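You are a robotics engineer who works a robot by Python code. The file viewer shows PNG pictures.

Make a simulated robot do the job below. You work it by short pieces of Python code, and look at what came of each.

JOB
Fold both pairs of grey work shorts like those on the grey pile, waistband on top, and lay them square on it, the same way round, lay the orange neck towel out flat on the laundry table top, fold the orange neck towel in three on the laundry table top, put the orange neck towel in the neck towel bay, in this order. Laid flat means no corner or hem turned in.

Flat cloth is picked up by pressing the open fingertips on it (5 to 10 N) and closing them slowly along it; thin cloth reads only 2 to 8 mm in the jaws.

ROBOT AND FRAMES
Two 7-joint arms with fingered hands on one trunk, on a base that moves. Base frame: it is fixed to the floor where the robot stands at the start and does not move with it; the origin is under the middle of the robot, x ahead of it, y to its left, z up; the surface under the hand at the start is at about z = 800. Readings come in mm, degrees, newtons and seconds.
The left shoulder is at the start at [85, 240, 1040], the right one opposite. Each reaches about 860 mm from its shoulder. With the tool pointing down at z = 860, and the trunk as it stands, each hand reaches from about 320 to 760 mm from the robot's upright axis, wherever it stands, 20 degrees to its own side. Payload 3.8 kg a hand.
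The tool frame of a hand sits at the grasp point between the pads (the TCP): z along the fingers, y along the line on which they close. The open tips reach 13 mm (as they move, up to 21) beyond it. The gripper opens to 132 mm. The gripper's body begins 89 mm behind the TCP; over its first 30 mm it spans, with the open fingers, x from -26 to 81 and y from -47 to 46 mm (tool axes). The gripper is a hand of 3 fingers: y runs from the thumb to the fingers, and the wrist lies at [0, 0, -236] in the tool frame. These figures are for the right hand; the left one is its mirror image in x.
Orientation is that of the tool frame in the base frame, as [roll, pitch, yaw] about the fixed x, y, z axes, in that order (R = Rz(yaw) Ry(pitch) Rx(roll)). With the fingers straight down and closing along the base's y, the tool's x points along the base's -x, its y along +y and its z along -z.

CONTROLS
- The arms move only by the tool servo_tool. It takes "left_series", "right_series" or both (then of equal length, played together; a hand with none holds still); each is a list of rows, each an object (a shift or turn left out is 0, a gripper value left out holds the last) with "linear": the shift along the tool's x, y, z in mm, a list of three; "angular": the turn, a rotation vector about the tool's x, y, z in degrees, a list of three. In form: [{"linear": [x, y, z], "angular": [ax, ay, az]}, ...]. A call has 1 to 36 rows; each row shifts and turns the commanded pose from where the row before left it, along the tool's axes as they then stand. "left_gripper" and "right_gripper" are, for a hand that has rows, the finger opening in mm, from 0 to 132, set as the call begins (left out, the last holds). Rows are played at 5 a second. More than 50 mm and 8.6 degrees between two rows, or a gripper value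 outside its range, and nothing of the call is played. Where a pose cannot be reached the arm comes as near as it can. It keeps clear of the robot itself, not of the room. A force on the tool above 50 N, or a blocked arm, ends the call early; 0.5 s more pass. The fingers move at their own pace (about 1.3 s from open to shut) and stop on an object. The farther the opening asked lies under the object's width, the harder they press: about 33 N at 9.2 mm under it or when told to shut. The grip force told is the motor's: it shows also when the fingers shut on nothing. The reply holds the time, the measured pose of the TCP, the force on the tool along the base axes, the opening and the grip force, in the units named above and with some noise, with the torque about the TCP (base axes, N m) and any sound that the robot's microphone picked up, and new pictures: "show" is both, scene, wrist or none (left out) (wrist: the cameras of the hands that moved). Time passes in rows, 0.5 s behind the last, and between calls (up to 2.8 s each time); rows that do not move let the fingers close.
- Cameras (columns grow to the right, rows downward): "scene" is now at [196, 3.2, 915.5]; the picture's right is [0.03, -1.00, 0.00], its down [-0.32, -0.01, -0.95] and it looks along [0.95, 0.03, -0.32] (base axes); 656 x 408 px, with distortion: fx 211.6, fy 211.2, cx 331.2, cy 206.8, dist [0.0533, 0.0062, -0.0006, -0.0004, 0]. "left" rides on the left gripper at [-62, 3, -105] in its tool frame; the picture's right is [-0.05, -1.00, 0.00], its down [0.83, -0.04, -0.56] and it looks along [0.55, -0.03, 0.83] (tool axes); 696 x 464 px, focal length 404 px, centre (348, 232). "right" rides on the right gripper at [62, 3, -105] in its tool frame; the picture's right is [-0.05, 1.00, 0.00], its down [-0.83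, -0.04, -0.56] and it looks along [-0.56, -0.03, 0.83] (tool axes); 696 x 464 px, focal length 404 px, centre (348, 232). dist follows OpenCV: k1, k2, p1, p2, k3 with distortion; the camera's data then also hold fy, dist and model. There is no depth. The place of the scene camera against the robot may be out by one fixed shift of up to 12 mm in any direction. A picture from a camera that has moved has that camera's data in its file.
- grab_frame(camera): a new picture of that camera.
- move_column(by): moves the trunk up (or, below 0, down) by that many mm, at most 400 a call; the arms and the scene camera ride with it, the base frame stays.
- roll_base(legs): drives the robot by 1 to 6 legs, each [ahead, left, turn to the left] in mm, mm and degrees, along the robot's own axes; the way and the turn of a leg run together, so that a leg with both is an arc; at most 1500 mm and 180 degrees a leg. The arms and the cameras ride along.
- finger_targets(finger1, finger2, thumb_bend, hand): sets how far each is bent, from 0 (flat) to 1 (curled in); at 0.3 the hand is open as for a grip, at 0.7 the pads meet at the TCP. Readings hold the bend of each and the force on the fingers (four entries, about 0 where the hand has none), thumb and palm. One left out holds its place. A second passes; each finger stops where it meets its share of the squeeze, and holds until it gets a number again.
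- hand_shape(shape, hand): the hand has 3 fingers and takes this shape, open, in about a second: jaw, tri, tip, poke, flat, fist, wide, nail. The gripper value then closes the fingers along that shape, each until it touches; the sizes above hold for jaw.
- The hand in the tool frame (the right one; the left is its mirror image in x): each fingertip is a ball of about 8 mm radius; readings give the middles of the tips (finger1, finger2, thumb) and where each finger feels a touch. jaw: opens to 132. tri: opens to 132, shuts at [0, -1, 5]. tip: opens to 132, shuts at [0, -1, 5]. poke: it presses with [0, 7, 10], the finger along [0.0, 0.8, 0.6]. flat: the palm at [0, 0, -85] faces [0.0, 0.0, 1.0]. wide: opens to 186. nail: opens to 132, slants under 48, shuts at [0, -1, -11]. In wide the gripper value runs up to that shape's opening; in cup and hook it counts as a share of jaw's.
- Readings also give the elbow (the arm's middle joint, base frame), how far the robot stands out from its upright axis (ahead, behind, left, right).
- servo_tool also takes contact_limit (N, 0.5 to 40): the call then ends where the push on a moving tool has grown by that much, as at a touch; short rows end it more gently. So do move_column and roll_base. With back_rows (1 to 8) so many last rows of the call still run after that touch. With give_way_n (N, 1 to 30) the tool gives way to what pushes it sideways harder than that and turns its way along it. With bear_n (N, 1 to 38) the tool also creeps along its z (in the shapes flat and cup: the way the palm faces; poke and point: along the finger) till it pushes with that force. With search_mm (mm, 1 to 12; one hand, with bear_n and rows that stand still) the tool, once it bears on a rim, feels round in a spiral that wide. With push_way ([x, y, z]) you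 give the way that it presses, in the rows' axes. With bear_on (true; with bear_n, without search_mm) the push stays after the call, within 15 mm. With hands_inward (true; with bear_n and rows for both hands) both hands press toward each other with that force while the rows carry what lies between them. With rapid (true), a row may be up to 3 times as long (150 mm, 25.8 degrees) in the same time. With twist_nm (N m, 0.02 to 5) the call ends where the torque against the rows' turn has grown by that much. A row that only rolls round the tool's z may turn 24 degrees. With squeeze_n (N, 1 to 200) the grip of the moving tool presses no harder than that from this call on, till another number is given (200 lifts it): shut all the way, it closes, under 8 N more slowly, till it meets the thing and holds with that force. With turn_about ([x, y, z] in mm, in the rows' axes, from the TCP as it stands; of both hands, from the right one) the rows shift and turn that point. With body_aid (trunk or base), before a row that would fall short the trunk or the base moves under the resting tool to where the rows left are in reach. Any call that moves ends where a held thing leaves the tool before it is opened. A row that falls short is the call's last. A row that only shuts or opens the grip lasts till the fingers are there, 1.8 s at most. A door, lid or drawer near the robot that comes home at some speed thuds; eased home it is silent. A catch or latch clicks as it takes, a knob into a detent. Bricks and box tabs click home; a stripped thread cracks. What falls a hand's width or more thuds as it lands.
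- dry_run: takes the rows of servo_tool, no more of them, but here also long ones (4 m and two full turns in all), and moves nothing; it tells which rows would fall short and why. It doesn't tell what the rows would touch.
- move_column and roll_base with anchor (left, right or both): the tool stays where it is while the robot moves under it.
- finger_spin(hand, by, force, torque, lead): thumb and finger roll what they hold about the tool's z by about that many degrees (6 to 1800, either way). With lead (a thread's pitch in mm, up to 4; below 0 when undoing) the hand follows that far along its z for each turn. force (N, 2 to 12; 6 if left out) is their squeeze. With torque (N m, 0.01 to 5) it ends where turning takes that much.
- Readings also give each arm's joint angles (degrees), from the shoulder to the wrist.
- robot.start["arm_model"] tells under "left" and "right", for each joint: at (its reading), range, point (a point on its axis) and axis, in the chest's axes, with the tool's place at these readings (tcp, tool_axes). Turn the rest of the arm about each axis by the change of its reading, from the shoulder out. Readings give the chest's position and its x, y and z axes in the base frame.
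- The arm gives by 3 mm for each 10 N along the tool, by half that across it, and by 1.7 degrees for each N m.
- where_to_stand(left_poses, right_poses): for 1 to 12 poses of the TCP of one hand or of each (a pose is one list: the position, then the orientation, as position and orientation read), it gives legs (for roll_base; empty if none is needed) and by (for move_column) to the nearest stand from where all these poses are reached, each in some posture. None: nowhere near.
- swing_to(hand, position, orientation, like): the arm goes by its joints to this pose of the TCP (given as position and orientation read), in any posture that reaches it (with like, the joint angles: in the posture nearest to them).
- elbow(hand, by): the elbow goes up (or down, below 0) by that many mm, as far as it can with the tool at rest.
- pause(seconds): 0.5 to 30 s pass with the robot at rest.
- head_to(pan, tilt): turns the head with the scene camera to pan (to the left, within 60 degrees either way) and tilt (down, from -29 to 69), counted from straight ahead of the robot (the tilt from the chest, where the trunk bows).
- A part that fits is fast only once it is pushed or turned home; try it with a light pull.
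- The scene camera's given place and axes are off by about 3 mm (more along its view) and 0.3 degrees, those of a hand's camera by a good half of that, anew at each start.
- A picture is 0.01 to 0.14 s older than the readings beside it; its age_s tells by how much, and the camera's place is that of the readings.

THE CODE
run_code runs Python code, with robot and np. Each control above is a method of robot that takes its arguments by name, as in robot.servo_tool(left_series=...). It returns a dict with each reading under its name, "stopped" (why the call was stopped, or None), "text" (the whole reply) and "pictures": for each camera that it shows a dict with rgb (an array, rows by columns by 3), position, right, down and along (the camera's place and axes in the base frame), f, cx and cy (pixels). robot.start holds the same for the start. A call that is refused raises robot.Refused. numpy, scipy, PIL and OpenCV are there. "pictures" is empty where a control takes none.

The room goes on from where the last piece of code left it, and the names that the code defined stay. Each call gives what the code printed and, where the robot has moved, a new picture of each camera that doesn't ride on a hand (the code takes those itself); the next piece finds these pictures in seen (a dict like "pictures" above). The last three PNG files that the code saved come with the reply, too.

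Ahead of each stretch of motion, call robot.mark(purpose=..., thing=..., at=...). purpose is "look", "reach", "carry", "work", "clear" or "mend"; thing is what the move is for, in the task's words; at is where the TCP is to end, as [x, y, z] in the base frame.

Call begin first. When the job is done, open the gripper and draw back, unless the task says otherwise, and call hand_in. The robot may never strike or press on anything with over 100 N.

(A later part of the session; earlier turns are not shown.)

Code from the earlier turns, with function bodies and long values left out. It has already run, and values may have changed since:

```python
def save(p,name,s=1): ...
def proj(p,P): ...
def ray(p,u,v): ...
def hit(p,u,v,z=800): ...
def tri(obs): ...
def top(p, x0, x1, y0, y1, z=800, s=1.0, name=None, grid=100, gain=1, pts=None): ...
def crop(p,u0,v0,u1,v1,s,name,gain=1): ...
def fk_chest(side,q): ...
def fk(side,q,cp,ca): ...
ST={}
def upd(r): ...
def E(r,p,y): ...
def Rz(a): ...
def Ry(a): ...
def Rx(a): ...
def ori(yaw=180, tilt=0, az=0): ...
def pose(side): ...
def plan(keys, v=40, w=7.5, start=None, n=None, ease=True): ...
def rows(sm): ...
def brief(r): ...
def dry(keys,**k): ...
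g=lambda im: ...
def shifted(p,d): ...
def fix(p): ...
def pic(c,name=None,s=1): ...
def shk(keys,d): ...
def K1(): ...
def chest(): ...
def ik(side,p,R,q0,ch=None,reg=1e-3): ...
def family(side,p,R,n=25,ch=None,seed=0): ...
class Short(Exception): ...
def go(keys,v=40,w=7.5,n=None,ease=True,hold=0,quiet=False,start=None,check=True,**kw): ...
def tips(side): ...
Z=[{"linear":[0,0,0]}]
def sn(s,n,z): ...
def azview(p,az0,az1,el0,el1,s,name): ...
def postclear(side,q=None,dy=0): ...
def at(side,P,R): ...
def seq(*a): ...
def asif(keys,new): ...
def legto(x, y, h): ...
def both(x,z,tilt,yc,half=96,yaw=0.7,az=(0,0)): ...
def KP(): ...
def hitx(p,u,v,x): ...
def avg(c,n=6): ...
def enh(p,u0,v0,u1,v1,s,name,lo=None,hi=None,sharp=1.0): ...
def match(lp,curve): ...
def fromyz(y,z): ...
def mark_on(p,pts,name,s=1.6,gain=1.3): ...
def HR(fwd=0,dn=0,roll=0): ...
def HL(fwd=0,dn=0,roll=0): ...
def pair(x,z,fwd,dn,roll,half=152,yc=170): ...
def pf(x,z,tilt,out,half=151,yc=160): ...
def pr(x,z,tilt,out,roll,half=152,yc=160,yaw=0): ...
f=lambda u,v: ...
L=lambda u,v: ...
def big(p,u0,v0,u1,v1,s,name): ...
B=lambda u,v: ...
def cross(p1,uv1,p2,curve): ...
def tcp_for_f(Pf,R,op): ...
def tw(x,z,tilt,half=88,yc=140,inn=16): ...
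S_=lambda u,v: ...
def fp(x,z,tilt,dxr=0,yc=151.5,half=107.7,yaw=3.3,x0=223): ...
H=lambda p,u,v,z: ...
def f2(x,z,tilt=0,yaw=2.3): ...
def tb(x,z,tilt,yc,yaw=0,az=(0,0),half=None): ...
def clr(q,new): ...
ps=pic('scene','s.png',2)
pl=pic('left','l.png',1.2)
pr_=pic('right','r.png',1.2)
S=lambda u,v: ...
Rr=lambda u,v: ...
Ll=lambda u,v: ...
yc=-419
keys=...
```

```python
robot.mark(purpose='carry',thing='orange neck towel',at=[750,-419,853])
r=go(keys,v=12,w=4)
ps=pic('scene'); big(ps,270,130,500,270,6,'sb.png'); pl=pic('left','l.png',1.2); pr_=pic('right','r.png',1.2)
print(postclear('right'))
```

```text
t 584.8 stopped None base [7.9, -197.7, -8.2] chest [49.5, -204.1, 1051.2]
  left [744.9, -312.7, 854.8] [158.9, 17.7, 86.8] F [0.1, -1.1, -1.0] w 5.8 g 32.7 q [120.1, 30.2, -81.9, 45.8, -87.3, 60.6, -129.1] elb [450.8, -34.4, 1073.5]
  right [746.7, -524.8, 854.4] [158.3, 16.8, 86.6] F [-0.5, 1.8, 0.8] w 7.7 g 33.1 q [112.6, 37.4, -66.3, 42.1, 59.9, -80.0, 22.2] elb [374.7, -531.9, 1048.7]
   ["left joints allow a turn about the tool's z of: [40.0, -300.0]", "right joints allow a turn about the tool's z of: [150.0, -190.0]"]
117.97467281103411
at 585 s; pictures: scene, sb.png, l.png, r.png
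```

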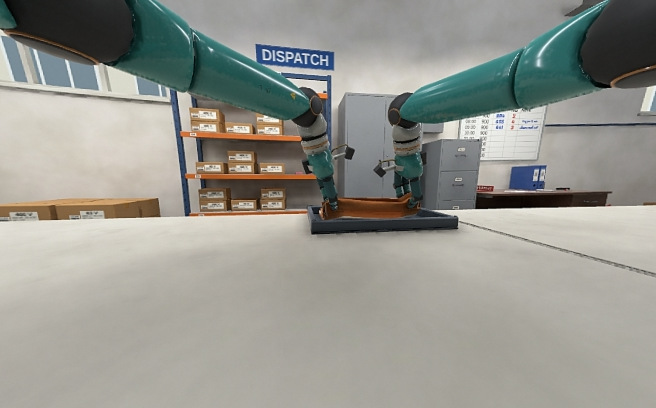

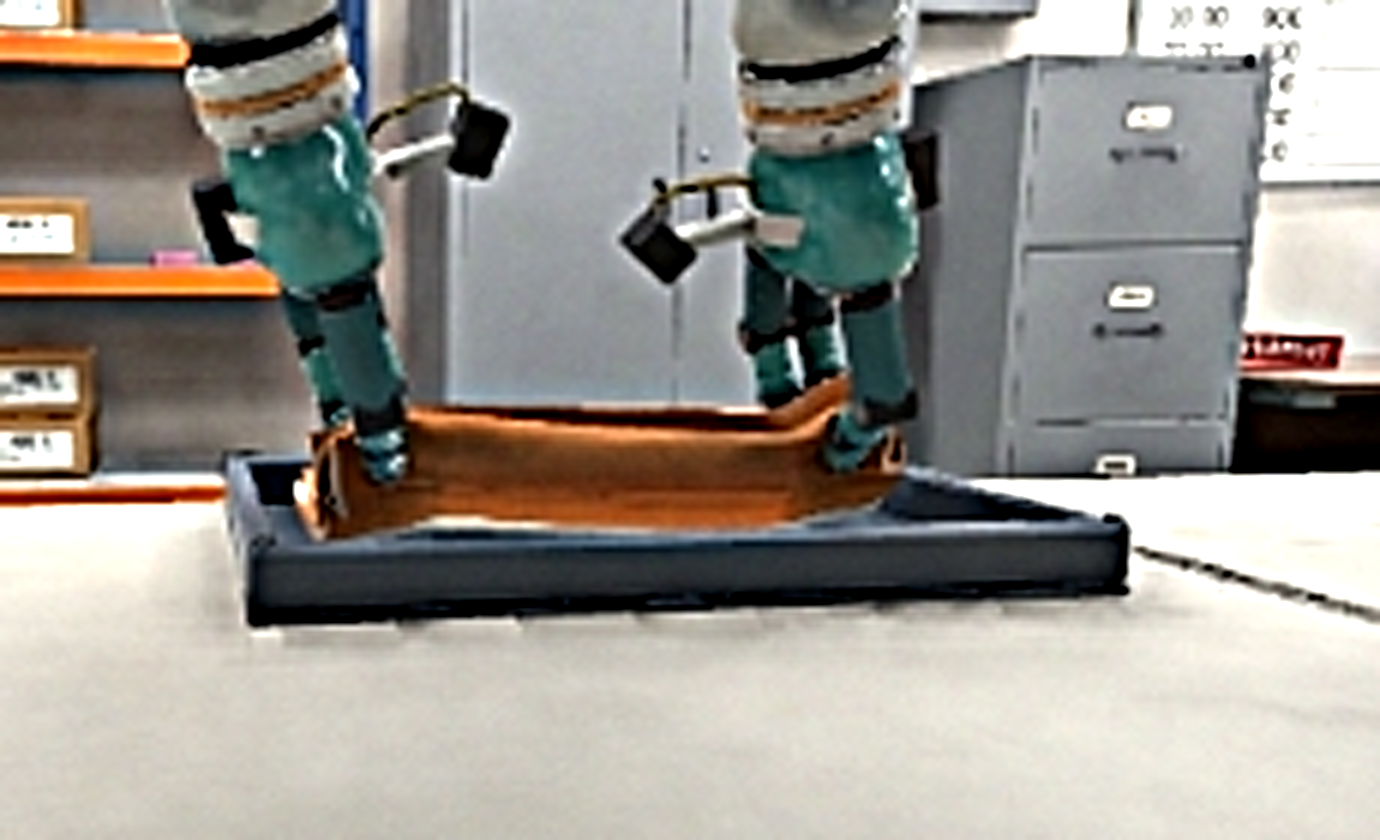

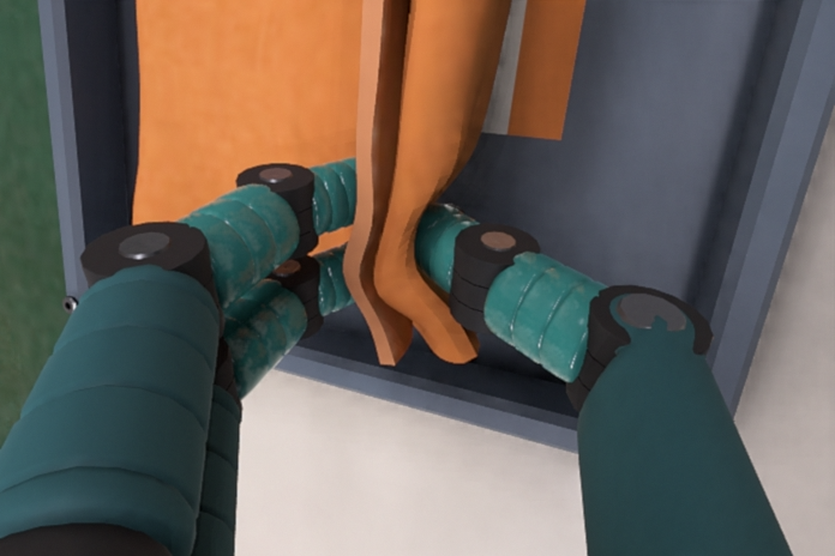

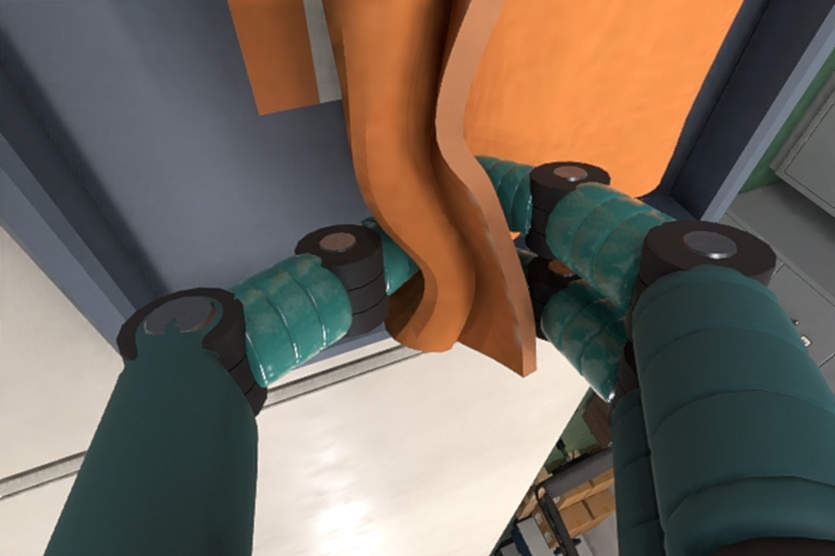

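```python
for z in (815,822):
    print(z,'L far',[H(pl,u,v,z) for u,v in ((137,2),(139,100),(133,215))],'R far',[H(pr_,u,v,z) for u,v in ((742,2),(700,100),(662,185),(640,198))])
print('near floor edge L',[H(pl,u,v,808) for u,v in ((775,2),(745,130),(705,290))],'rim in',[H(pl,u,v,828) for u,v in ((803,2),(770,150),(735,290))])
print('near floor edge R',[H(pr_,u,v,808) for u,v in ((2,70),(80,190),(140,295))])
print('sign',H(pl,562,139,808),H(pr_,259,114,808))
for z in (830,840,850): print('loop',z,[H(pl,u,v,z) for u,v in ((512,2),(495,80),(470,160))],[H(pr_,u,v,z) for u,v in ((322,2),(340,80),(355,170))])
for u,v in ((320,540),(440,515),(600,528),(760,527),(880,500)): print([hitx(ps,270+u/6,130+v/6,x).round().tolist() for x in (735,750)])
print(tips('left'),tips('right'))
```

```text
815 L far [[874.0, -376.0], [876.0, -342.0], [882.0, -297.0]] R far [[873.0, -499.0], [876.0, -533.0], [878.0, -575.0], [868.0, -579.0]]
822 L far [[867.0, -374.0], [868.0, -342.0], [874.0, -299.0]] R far [[863.0, -495.0], [866.0, -528.0], [868.0, -566.0], [859.0, -570.0]]
near floor edge L [[672.0, -382.0], [671.0, -351.0], [670.0, -306.0]] rim in [[672.0, -377.0], [670.0, -345.0], [668.0, -311.0]]
near floor edge R [[672.0, -487.0], [671.0, -519.0], [668.0, -562.0]]
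sign [718.0, -344.0] [720.0, -508.0]
loop 830 [[735.0, -375.0], [736.0, -356.0], [740.0, -335.0]] [[736.0, -475.0], [738.0, -491.0], [739.0, -516.0]]
loop 840 [[733.0, -372.0], [734.0, -355.0], [738.0, -335.0]] [[734.0, -471.0], [736.0, -486.0], [737.0, -508.0]]
loop 850 [[731.0, -370.0], [732.0, -354.0], [736.0, -336.0]] [[732.0, -467.0], [734.0, -480.0], [734.0, -500.0]]
[[735.0, -282.0, 817.0], [750.0, -284.0, 814.0]]
[[735.0, -335.0, 827.0], [750.0, -338.0, 824.0]]
[[735.0, -407.0, 819.0], [750.0, -412.0, 816.0]]
[[735.0, -481.0, 818.0], [750.0, -489.0, 815.0]]
[[735.0, -538.0, 829.0], [750.0, -547.0, 826.0]]
[[ 758.9 -324.7  857.8]
 [ 760.4 -301.8  852.2]
 [ 740.9 -314.   851.1]] [[ 762.3 -514.1  851.7]
 [ 763.  -536.7  857.9]
 [ 742.1 -525.4  850.6]]
at 585 s; pictures: none, as the robot has not moved
```

```python
for t,a in ((27,-42),(24,-45),(22,-45),(20,-50),(18,-50)):
    keys=seq(tb(741,842,25,yc,az=(-44,-42)),tb(740,831,t,yc,az=(a,a)),tb(754,825,t,yc,az=(a,a)))
    print(t,a); dry(keys,v=8,w=3)
```

```text
27 -42
7 rows; every row is in reach
left fingertips at the last pose, as now bent (base frame): [[766.0, -322.0, 832.0], [767.0, -299.0, 824.0], [746.0, -310.0, 824.0]]
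right fingertips at the last pose, as now bent (base frame): [[766.0, -515.0, 823.0], [767.0, -538.0, 830.0], [746.0, -526.0, 822.0]]
24 -45
7 rows; every row is in reach
left fingertips at the last pose, as now bent (base frame): [[766.0, -322.0, 831.0], [767.0, -299.0, 824.0], [746.0, -310.0, 824.0]]
right fingertips at the last pose, as now bent (base frame): [[766.0, -514.0, 822.0], [767.0, -538.0, 829.0], [746.0, -526.0, 823.0]]
22 -45
7 rows; right hand would fall short: row 7 (row 7: the arm is stretched; short by 4.0 mm and 0.0 degrees; the last pose is in reach with the trunk moved by -50.0 mm; with body_aid the robot looks for a place from which the rows are in reach)
left fingertips at the last pose, as now bent (base frame): [[766.0, -322.0, 830.0], [767.0, -299.0, 824.0], [746.0, -311.0, 824.0]]
right fingertips at the last pose, as now bent (base frame): [[766.0, -515.0, 822.0], [767.0, -538.0, 828.0], [746.0, -526.0, 823.0]]
20 -50
8 rows; left hand would fall short: row 7 (row 7: the arm is stretched; short by 5.0 mm and 0.0 degrees; the last pose is in reach with the trunk moved by -50.0 mm; with body_aid the robot looks for a place from which the rows are in reach)
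right hand would fall short: row 6, 7, 8 (row 6: the arm is stretched; short by 7.0 mm and 0.0 degrees; the last pose is in reach with the trunk moved by -150.0 mm; with body_aid the robot looks for a place from which the rows are in reach)
left fingertips at the last pose, as now bent (base frame): [[766.0, -322.0, 830.0], [767.0, -299.0, 823.0], [746.0, -311.0, 825.0]]
right fingertips at the last pose, as now bent (base frame): [[766.0, -515.0, 822.0], [768.0, -538.0, 828.0], [746.0, -526.0, 823.0]]
18 -50
8 rows; left hand would fall short: row 6, 7, 8 (row 6: the arm is stretched; short by 6.0 mm and 1.0 degrees; no clear posture reaches the last pose from here; it does with the base 100.0 mm ahead and 0.0 to the left; it does with the tool turned by [-1.0, -29.0, 7.0] degrees about the base axes; with body_aid the robot looks for a place from which the rows are in reach)
right hand would fall short: row 6, 7, 8 (row 6: the arm is stretched; short by 6.0 mm and 1.0 degrees; no clear posture reaches the last pose from here; it does with the base 100.0 mm ahead and 0.0 to the left; it does with the tool turned by [20.0, -20.0, 9.0] degrees about the base axes; with body_aid the robot looks for a place from which the rows are in reach)
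left fingertips at the last pose, as now bent (base frame): [[766.0, -322.0, 829.0], [767.0, -299.0, 823.0], [746.0, -310.0, 825.0]]
right fingertips at the last pose, as now bent (base frame): [[766.0, -515.0, 822.0], [768.0, -538.0, 827.0], [746.0, -526.0, 823.0]]
at 585 s; pictures: scene
```

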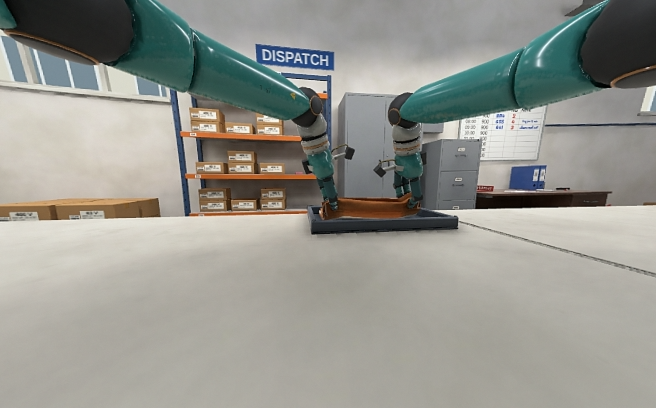

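```python
robot.mark(purpose='carry',thing='orange neck towel',at=[750,-419,826])
keys=seq(tb(741,842,25,yc,az=(-44,-42)),tb(740,832,24,yc,az=(-45,-45)),tb(754,826,24,yc,az=(-45,-45)))
r=go(keys,v=8,w=3,contact_limit=6)
ps=pic('scene'); big(ps,270,130,500,270,6,'sb.png'); pl=pic('left','l.png',1.2); pr_=pic('right','r.png',1.2)
print(postclear('right'),tips('left'),tips('right'))
```

```text
t 586.9 stopped None base [7.9, -197.7, -8.2] chest [49.3, -203.9, 1051.4]
  left [751.9, -310.7, 829.4] [162.6, 16.4, 87.2] F [-0.9, -2.4, 0.1] w 5.8 g 32.6 q [118.7, 23.1, -80.2, 30.9, -83.7, 63.8, -139.2] elb [440.7, -68.8, 1055.6]
  right [751.7, -523.5, 829.2] [162.7, 16.7, 87.8] F [0.0, 3.3, 1.9] w 8.3 g 33.0 q [115.0, 27.6, -68.3, 20.5, 63.8, -76.5, 11.5] elb [383.6, -476.6, 1047.9]
   ["left joints allow a turn about the tool's z of: [30.0, -310.0]", "right joints allow a turn about the tool's z of: [170.0, -180.0]"]
136.04167275140006 [[ 765.9 -323.   831.2]
 [ 767.4 -299.9  826.2]
 [ 746.  -311.3  825.2]] [[ 767.1 -512.8  825.4]
 [ 767.  -534.6  832.1]
 [ 746.8 -524.   825.8]]
at 587 s; pictures: scene, sb.png, l.png, r.png
```

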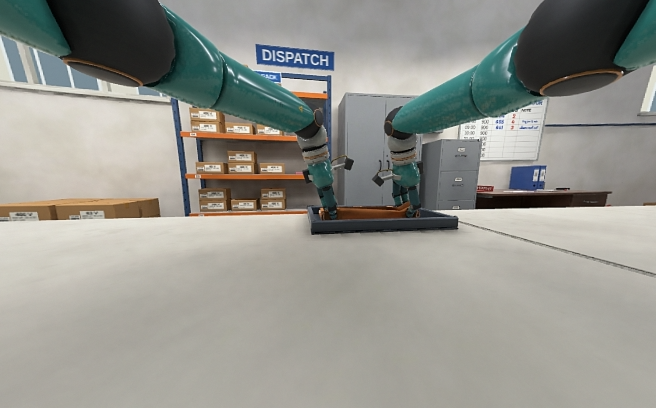

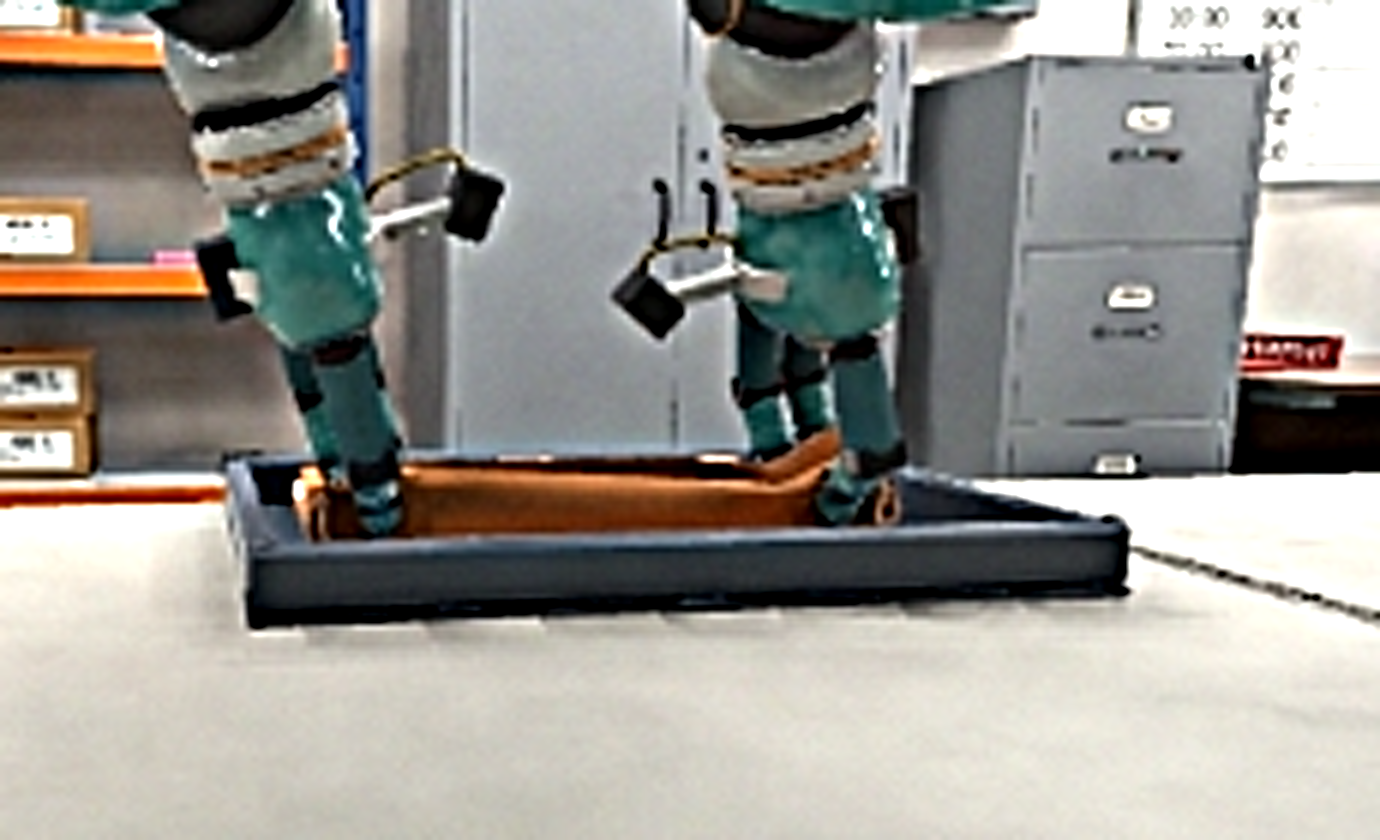

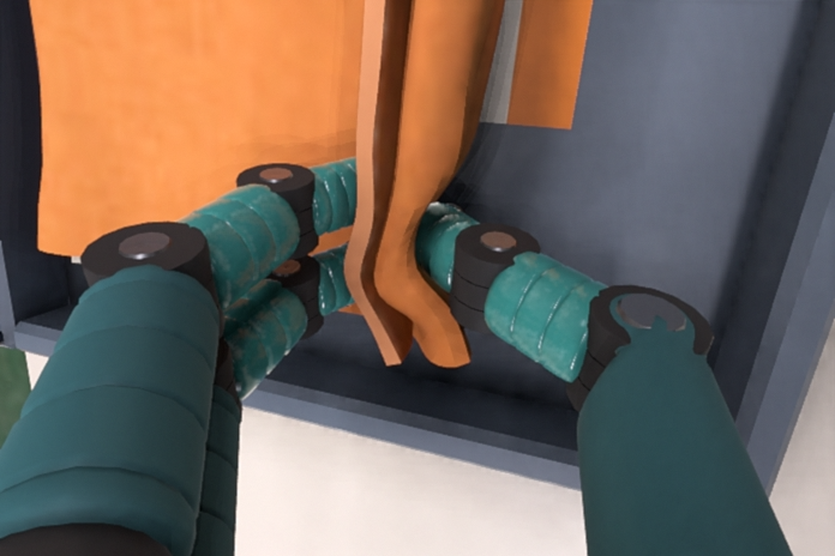

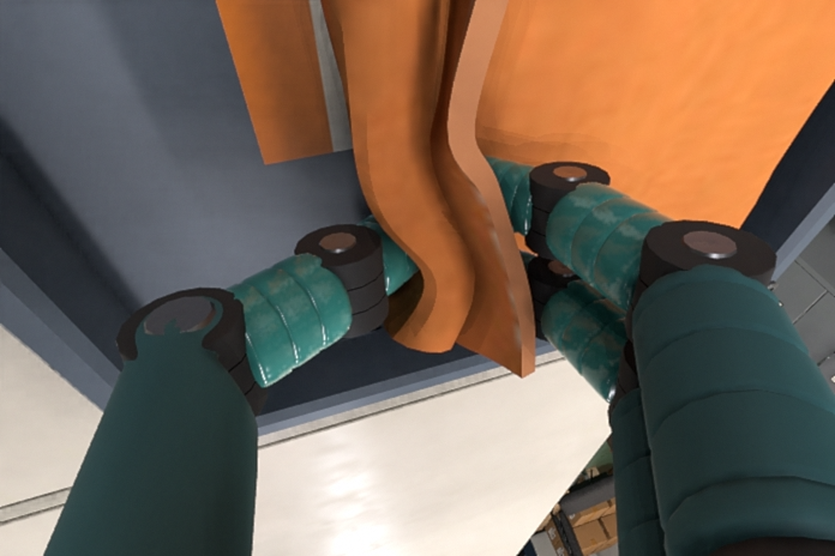

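```python
a=avg('scene',12); big(a,312,195,440,232,11,'sb.png')
b=avg('left',4); big(b,260,0,500,330,3,'lb.png')
c=avg('right',4); big(c,200,0,470,330,3,'rb.png')
for z in (815,822):
    print(z,'L far',[H(pl,u,v,z) for u,v in ((30,2),(41,120),(38,250))],'R far',[H(pr_,u,v,z) for u,v in ((833,82),(780,160),(742,225))])
```

```text
815 L far [[885.0, -367.0], [887.0, -332.0], [897.0, -286.0]] R far [[885.0, -511.0], [885.0, -539.0], [890.0, -571.0]]
822 L far [[876.0, -366.0], [878.0, -333.0], [887.0, -289.0]] R far [[873.0, -505.0], [874.0, -531.0], [877.0, -561.0]]
at 587 s; pictures: sb.png, lb.png, rb.png
```

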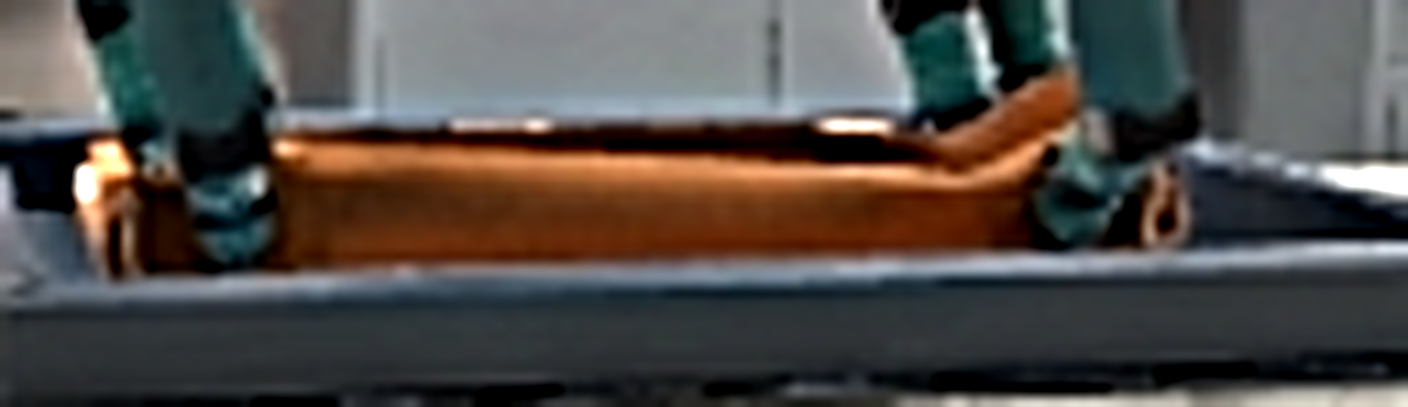

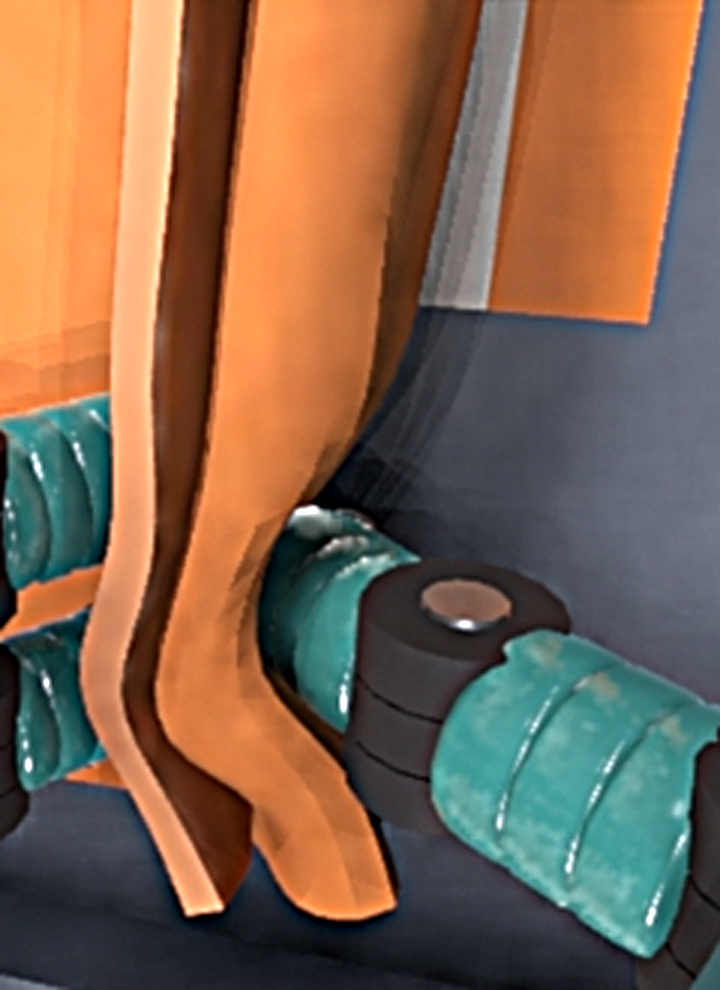

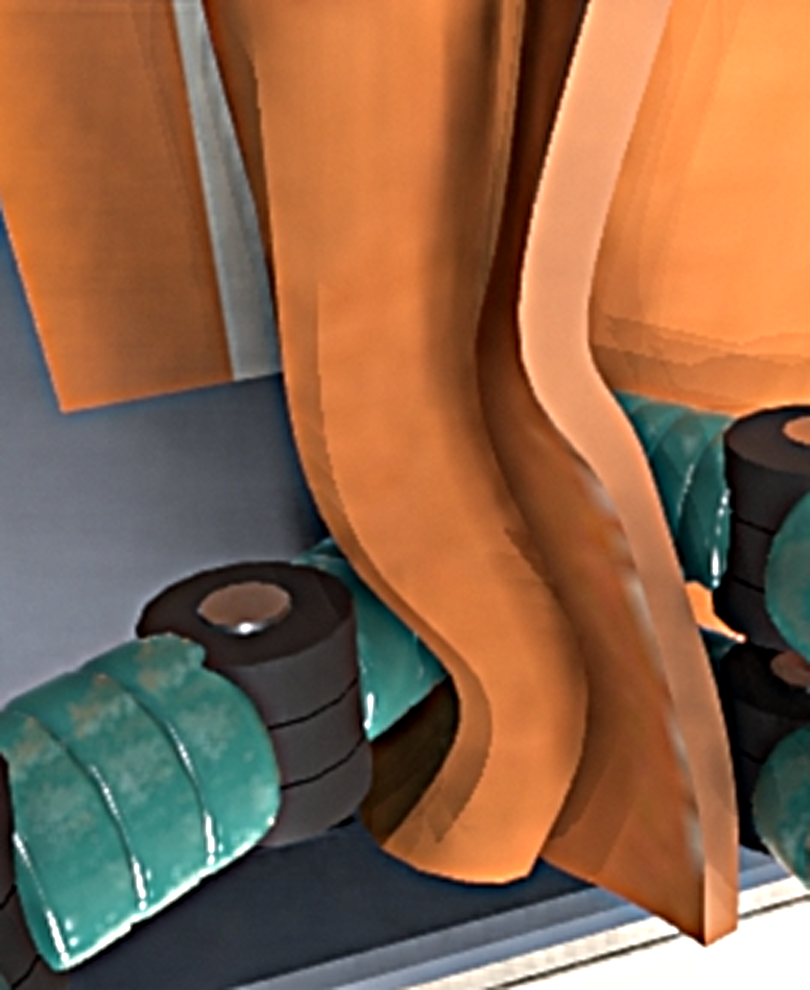

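```python
Ll=lambda u,v:(b,260+u/3,v/3); Rr=lambda u,v:(c,200+u/3,v/3)
for z in (808,815,822): print(z,'L',[hit(*Ll(u,v),z).round()[:2].tolist() for u,v in ((481,2),(440,200),(410,350),(350,450))],'R',[hit(*Rr(u,v),z).round()[:2].tolist() for u,v in ((203,2),(245,180),(275,330))])
print('crest L',[hit(*Ll(u,v),840).round()[:2].tolist() for u,v in ((250,2),(410,2),(385,250))],'R',[hit(*Rr(u,v),840).round()[:2].tolist() for u,v in ((250,40),(520,2))])
def toolhit(side,p,u,v,x):
    P,R=pose(side); o=R.inv().apply(p['position']-P); d=R.inv().apply(ray(p,u,v)); t=(x-o[0])/d[0]; return (o+t*d).round(1)
for x in (9,11,13):
    print(x,'thumb joints',toolhit('right',pr_,337/1.2,242/1.2,x),toolhit('right',pr_,178/1.2,315/1.2,x),'rim',toolhit('right',pr_,295/1.2,252/1.2,x),toolhit('right',pr_,378/1.2,236/1.2,x),toolhit('right',pr_,120/1.2,335/1.2,x))
print(ST['right_fingertips'],ST['left_fingertips'])
print({k:v for k,v in ST.items() if 'right' in k})
```

```text
808 L [[740.0, -373.0], [742.0, -354.0], [743.0, -339.0], [748.0, -327.0]] R [[739.0, -474.0], [741.0, -488.0], [742.0, -503.0]]
815 L [[739.0, -371.0], [741.0, -353.0], [742.0, -339.0], [747.0, -328.0]] R [[739.0, -472.0], [740.0, -485.0], [741.0, -499.0]]
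822 L [[738.0, -369.0], [739.0, -353.0], [741.0, -339.0], [745.0, -329.0]] R [[738.0, -469.0], [739.0, -481.0], [740.0, -494.0]]
crest L [[754.0, -364.0], [741.0, -365.0], [741.0, -347.0]] R [[738.0, -464.0], [753.0, -464.0]]
9 thumb joints [  9.  -16.7 -13.3] [  9.  -41.5 -36.9] rim [  9.  -25.1 -16.7] [  9.   -8.  -11.5] [  9.  -49.3 -41.7]
11 thumb joints [ 11.  -15.9 -16.9] [ 11.  -39.7 -39.5] rim [ 11.  -24.  -20.2] [ 11.   -7.6 -15.1] [ 11.  -47.3 -44.2]
13 thumb joints [ 13.  -15.2 -20.5] [ 13.  -38.  -42.2] rim [ 13.  -22.8 -23.7] [ 13.   -7.2 -18.8] [ 13.  -45.2 -46.7]
[[11.9, 14.2, 4.8], [-10.9, 14.9, 4.9], [0.3, -5.7, 1.9]] [[-11.6, 13.5, 5.8], [12.0, 14.3, 4.3], [0.3, -6.9, 2.3]]
{'right_position': [751.7, -523.5, 829.2], 'right_orientation': [162.7, 16.7, 87.8], 'right_ft_force': [0.0, 3.3, 1.9], 'right_torque': [0.07, -0.06, 0.0], 'right_grip_width': 8.3, 'right_finger_force': 33.0, 'right_shape': 'jaw', 'right_bend': [0.67, 0.65, 0.7], 'right_finger forces': [0.0, 0.0, 0.0, 0.0, 0.0, 0.0], 'right_fingertips': [[11.9, 14.2, 4.8], [-10.9, 14.9, 4.9], [0.3, -5.7, 1.9]], 'right_joint angles': [115.0, 27.6, -68.3, 20.5, 63.8, -76.5, 11.5], 'right_elbow': [383.6, -476.6, 1047.9], "right joints allow a turn about the tool's z of": [170.0, -180.0], 'right_mean force': [-0.73, 1.25, 1.83], 'right_touch': [None, [-15.9, 6.0, 15.9], None], 'right_still pressing with': 7}
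at 587 s; pictures: none, as the robot has not moved
```

```python
YT={'left':-311.3,'right':-524.0}
def thz(w): return np.array([0,-(9+w/2),4+8*(1-((w-66)/66)**2)])
def th(x,z,tilt,az,w):
    R=ori(90,tilt,az); return {s:(np.array([x,YT[s],z])-R.apply(thz(w)),R) for s in YT}
for t1,t2,a in ((30,33,-35),(31,35,-35),(32,36,-30)):
    k=seq(th(748,827,t1,a,44),th(766,828,t2,a,44)); print(t1,t2,a,[k[s][-1][0].round() for s in k]); dry(k,v=12,w=4)
```

```text
30 33 -35 [array([ 789., -305.,  851.]), array([ 789., -518.,  851.])]
6 rows; every row is in reach
left fingertips at the last pose, as now bent (base frame): [[802.0, -316.0, 856.0], [804.0, -294.0, 848.0], [784.0, -306.0, 845.0]]
right fingertips at the last pose, as now bent (base frame): [[804.0, -509.0, 847.0], [803.0, -532.0, 856.0], [783.0, -521.0, 845.0]]
31 35 -35 [array([ 788., -305.,  852.]), array([ 788., -518.,  852.])]
6 rows; every row is in reach
left fingertips at the last pose, as now bent (base frame): [[802.0, -316.0, 857.0], [804.0, -293.0, 849.0], [784.0, -305.0, 846.0]]
right fingertips at the last pose, as now bent (base frame): [[803.0, -509.0, 848.0], [802.0, -531.0, 857.0], [783.0, -521.0, 845.0]]
32 36 -30 [array([ 787., -305.,  853.]), array([ 787., -518.,  853.])]
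6 rows; every row is in reach
left fingertips at the last pose, as now bent (base frame): [[800.0, -316.0, 859.0], [802.0, -293.0, 852.0], [783.0, -306.0, 847.0]]
right fingertips at the last pose, as now bent (base frame): [[802.0, -509.0, 850.0], [801.0, -532.0, 858.0], [782.0, -521.0, 846.0]]
at 587 s; pictures: scene
```

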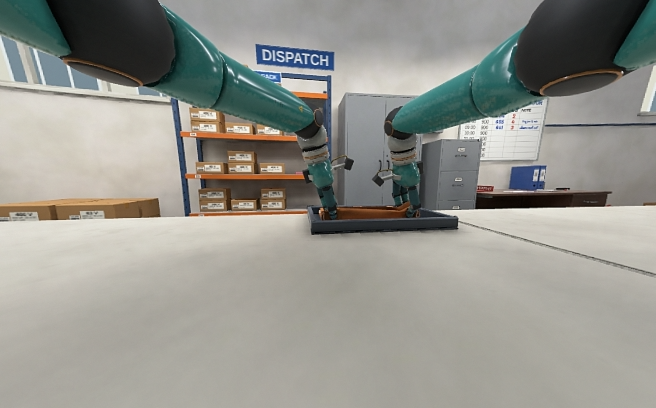

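```python
robot.mark(purpose='work',thing='orange neck towel',at=[760,-419,838])
k=seq(th(744,825,26,-42,22)); print([k[s][-1][0].round() for s in k])
r=go(k,n=3,ease=False,hold=2,left_gripper=22,right_gripper=22,contact_limit=12)
ps=avg('scene',8); big(ps,312,185,440,232,11,'sb.png'); pl=pic('left','l.png',1.2); pr_=pic('right','r.png',1.2)
print(tips('left'),tips('right'),ST['right_fingertips'])
```

```text
[array([ 760., -308.,  839.]), array([ 760., -521.,  839.])]
t 588.2 stopped None base [7.9, -197.7, -8.2] chest [49.5, -203.9, 1051.4]
  left [758.5, -306.9, 839.3] [160.4, 17.5, 87.1] F [-0.2, 0.8, -0.3] w 22.7 g 0.0 q [118.9, 25.3, -80.3, 33.9, -84.7, 61.8, -137.7] elb [443.6, -53.7, 1059.9]
  right [758.4, -523.4, 837.9] [160.2, 17.2, 86.5] F [0.3, 0.5, 0.5] w 22.1 g 0.1 q [115.2, 28.4, -68.7, 23.2, 62.5, -75.6, 14.3] elb [386.5, -482.5, 1049.6]
   ["left joints allow a turn about the tool's z of: [30.0, -310.0]", "right joints allow a turn about the tool's z of: [160.0, -180.0]"]
[[ 777.9 -318.6  844.9]
 [ 778.8 -295.8  837.4]
 [ 740.8 -309.   829.5]] [[ 778.1 -512.2  835.3]
 [ 777.5 -535.5  843.4]
 [ 740.5 -525.2  827.9]] [[12.6, 18.3, 5.3], [-12.1, 19.3, 4.8], [0.2, -20.2, 3.8]]
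at 588 s; pictures: scene, sb.png, l.png, r.png
```

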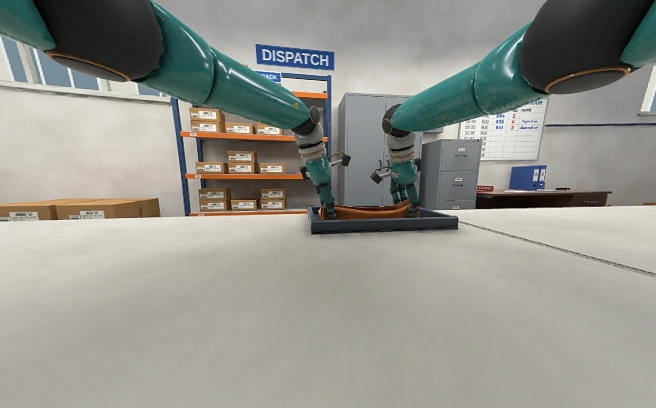

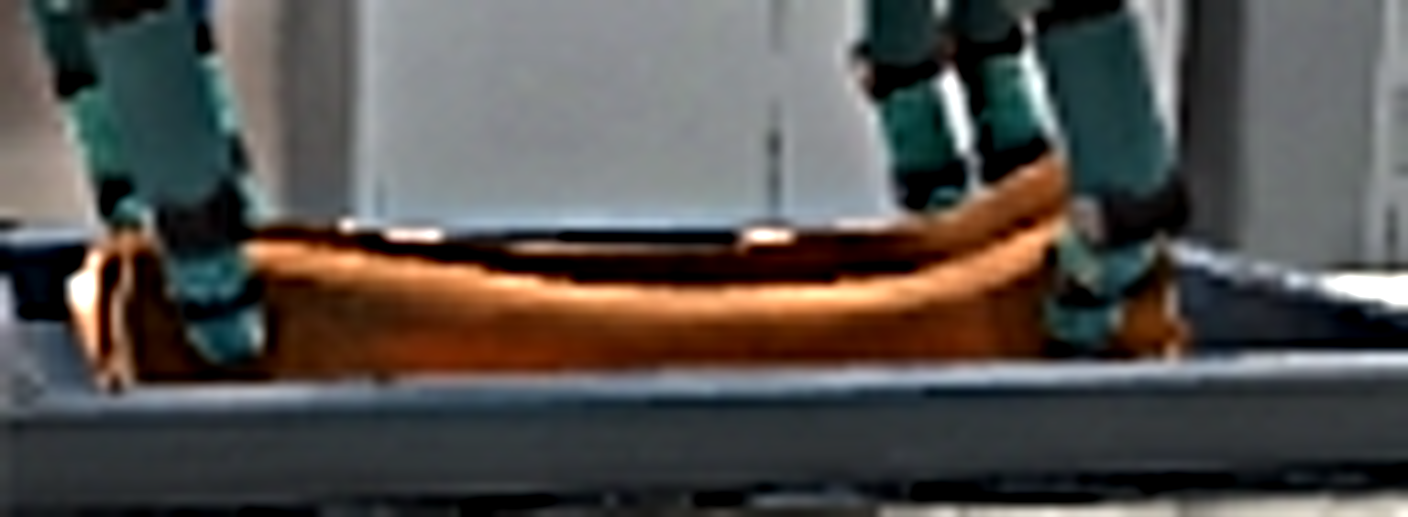

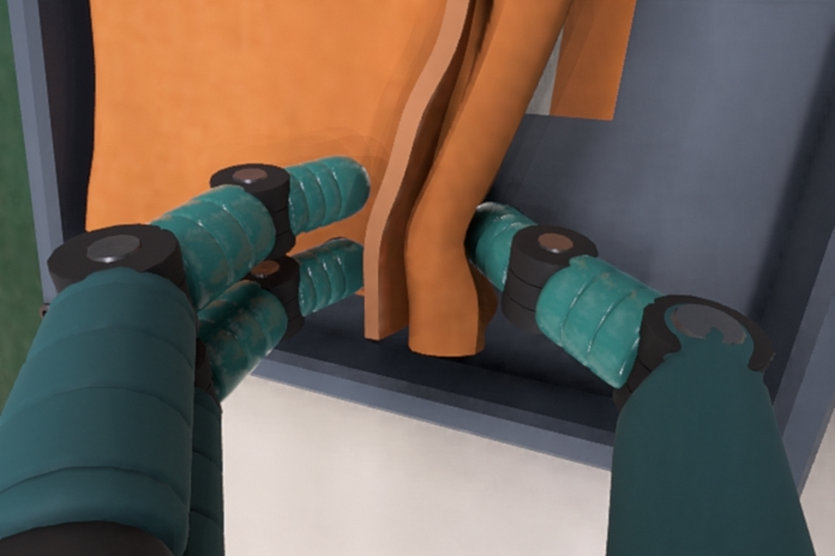

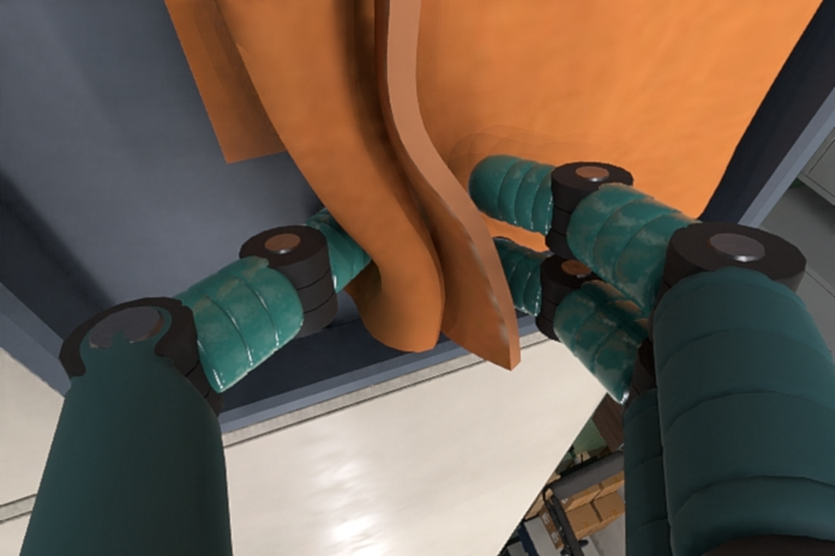

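```python
S=lambda u,v:(ps,312+u/11,185+v/11)
for u,v,x in ((115,232,757),(270,238,752),(480,270,738),(700,285,728),(920,275,738),(1040,222,755),(1165,240,755),(1055,155,765)): print(hitx(*S(u,v),x).round())
print('left crest end',tri([S(118,236),(pl,445/1.2,355/1.2)]))
print('right crest end',tri([S(1160,245),(pr_,418/1.2,351/1.2)]))
for z in (835,847): print(z,[H(pl,u,v,z) for u,v in ((535,2),(480,130),(440,240),(445,350))],[H(pr_,u,v,z) for u,v in ((290,2),(330,130),(400,240),(415,345))])
print('far',[H(pl,u,v,817) for u,v in ((92,2),(94,120),(86,228))],[H(pr_,u,v,817) for u,v in ((822,2),(755,110),(702,220))])
```

```text
[ 757. -282.  851.]
[ 752. -319.  850.]
[ 738. -368.  843.]
[ 728. -419.  839.]
[ 738. -479.  839.]
[ 755. -518.  849.]
[ 755. -552.  844.]
[ 765. -527.  865.]
left crest end (array([ 747.27511895, -283.62993991,  850.39726215]), [array([0.7, 0.4]), array([-2.7,  7.2])])
right crest end (array([ 754.86149755, -552.61985326,  845.351489  ]), [array([ 0.7, -1. ]), array([-1.3, -9.5])])
835 [[740.0, -364.0], [748.0, -337.0], [755.0, -310.0], [750.0, -280.0]] [[739.0, -464.0], [742.0, -487.0], [755.0, -521.0], [758.0, -573.0]]
847 [[739.0, -361.0], [746.0, -337.0], [752.0, -312.0], [748.0, -286.0]] [[738.0, -459.0], [740.0, -479.0], [751.0, -508.0], [754.0, -552.0]]
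far [[885.0, -366.0], [888.0, -328.0], [897.0, -289.0]] [[886.0, -491.0], [885.0, -524.0], [892.0, -577.0]]
at 588 s; pictures: none, as the robot has not moved
```

```python
robot.mark(purpose='mend',thing='orange neck towel',at=[722,-417,850])
r=upd(robot.servo_tool(left_series=Z,right_series=Z,left_gripper=0,right_gripper=0)); brief(r)
ps=avg('scene',8); big(ps,312,185,440,232,11,'sb.png'); pl=pic('left','l.png',1.2); pr_=pic('right','r.png',1.2)
print(tips('left'),tips('right'),ST['right_fingertips'],ST['left_fingertips'])
```

```text
t 589.1 stopped None base [7.9, -197.7, -8.2] chest [49.5, -204.1, 1051.4]
  left [758.3, -307.4, 839.2] [160.4, 17.5, 87.1] F [-0.2, -0.3, 0.5] w 0.0 g 0.0 q [118.9, 25.3, -80.3, 33.9, -84.7, 61.8, -137.7] elb [445.3, -58.9, 1060.9]
  right [758.4, -523.4, 837.8] [160.2, 17.2, 86.6] F [0.4, 0.4, -0.4] w 1.0 g 0.1 q [115.2, 28.4, -68.7, 23.3, 62.5, -75.6, 14.3] elb [386.5, -482.5, 1049.6]
   ["left joints allow a turn about the tool's z of: [30.0, -310.0]", "right joints allow a turn about the tool's z of: [160.0, -180.0]"]
[[ 771.5 -320.6  840.2]
 [ 772.2 -297.5  834.1]
 [ 747.8 -309.5  829.6]] [[ 771.8 -513.7  832.3]
 [ 770.8 -536.7  839.5]
 [ 747.1 -525.8  827.8]] [[11.6, 11.3, 6.4], [-12.5, 11.7, 6.4], [0.0, -14.0, 6.1]] [[-12.2, 12.1, 7.3], [11.6, 12.0, 6.1], [0.4, -13.1, 5.9]]
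at 589 s; pictures: scene, sb.png, l.png, r.png
```

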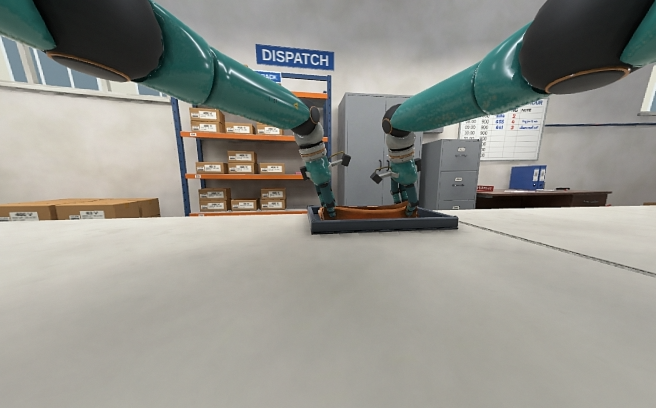

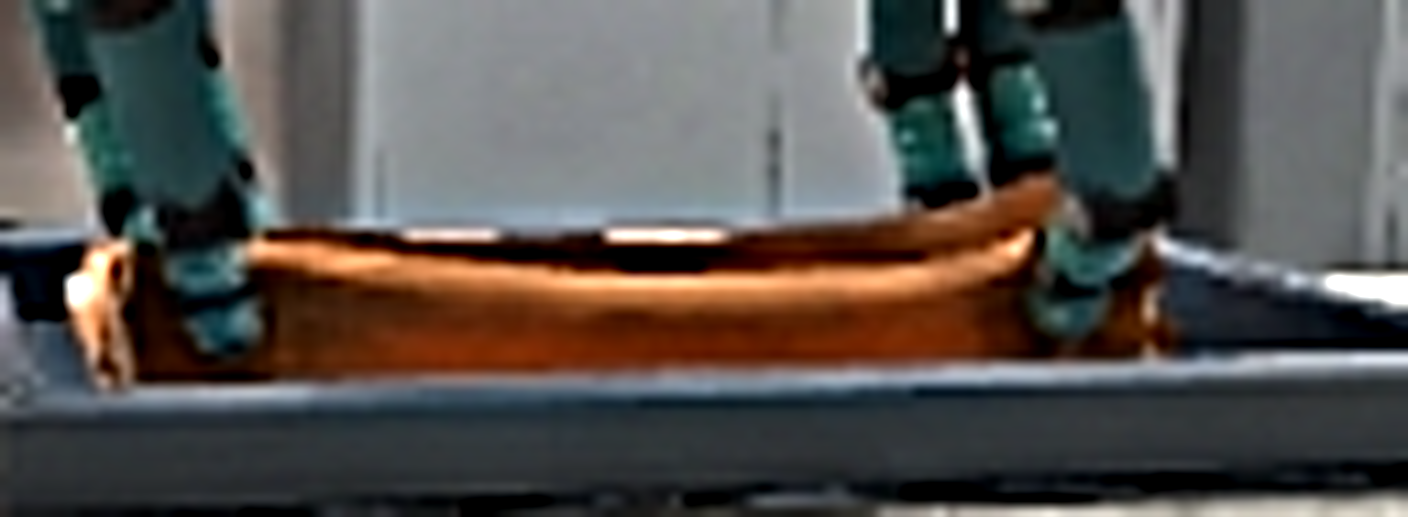

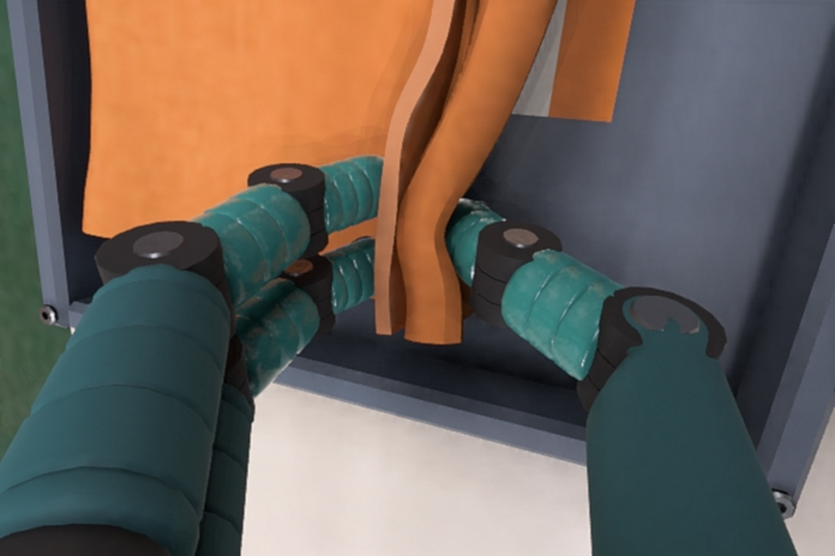

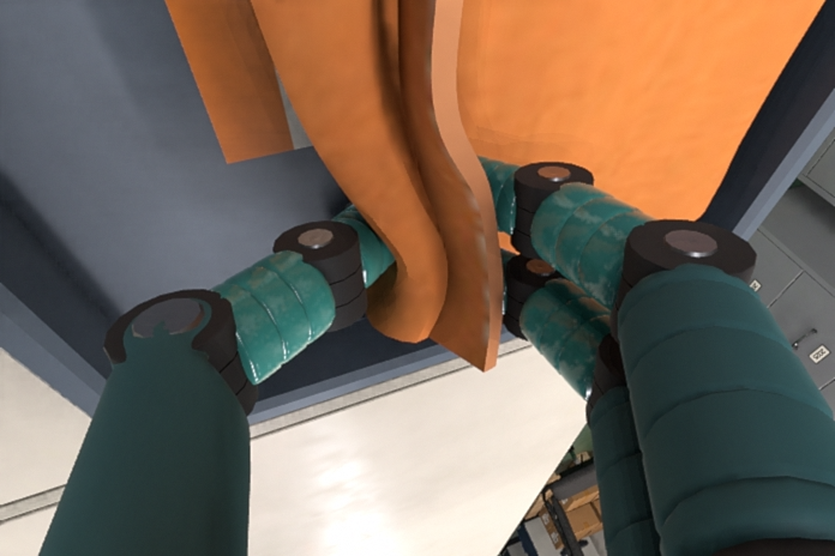

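```python
r=upd(robot.servo_tool(left_series=Z*3,right_series=Z*3,left_gripper=0,right_gripper=0)); brief(r)
ps=avg('scene',8); big(ps,312,185,440,232,11,'sb.png'); pl=pic('left','l.png',1.2); pr_=pic('right','r.png',1.2)
print(tips('left'),tips('right'),ST['right_fingertips'],ST['left_fingertips'])
```

```text
t 590.2 stopped None base [7.9, -197.7, -8.2] chest [49.5, -204.1, 1051.4]
  left [758.5, -307.4, 839.1] [160.3, 17.5, 87.1] F [0.4, -0.7, 0.1] w 0.7 g 33.2 q [118.9, 25.3, -80.4, 33.9, -84.7, 61.7, -137.7] elb [445.3, -58.9, 1060.9]
  right [758.6, -523.3, 837.9] [160.2, 17.2, 86.6] F [0.3, 0.3, -0.5] w 2.5 g 32.8 q [115.2, 28.5, -68.6, 23.3, 62.5, -75.6, 14.4] elb [386.5, -482.5, 1049.6]
   ["left joints allow a turn about the tool's z of: [30.0, -310.0]", "right joints allow a turn about the tool's z of: [160.0, -180.0]"]
[[ 767.  -319.6  840.8]
 [ 767.4 -297.3  832.6]
 [ 748.5 -308.3  832.3]] [[ 765.9 -513.1  831.3]
 [ 766.1 -536.4  839.4]
 [ 747.  -525.2  829.9]] [[12.1, 5.2, 5.2], [-12.5, 7.0, 5.0], [-0.1, -13.6, 4.0]] [[-11.7, 7.9, 4.9], [12.0, 6.9, 5.7], [0.7, -11.7, 3.2]]
at 590 s; pictures: scene, sb.png, l.png, r.png
```

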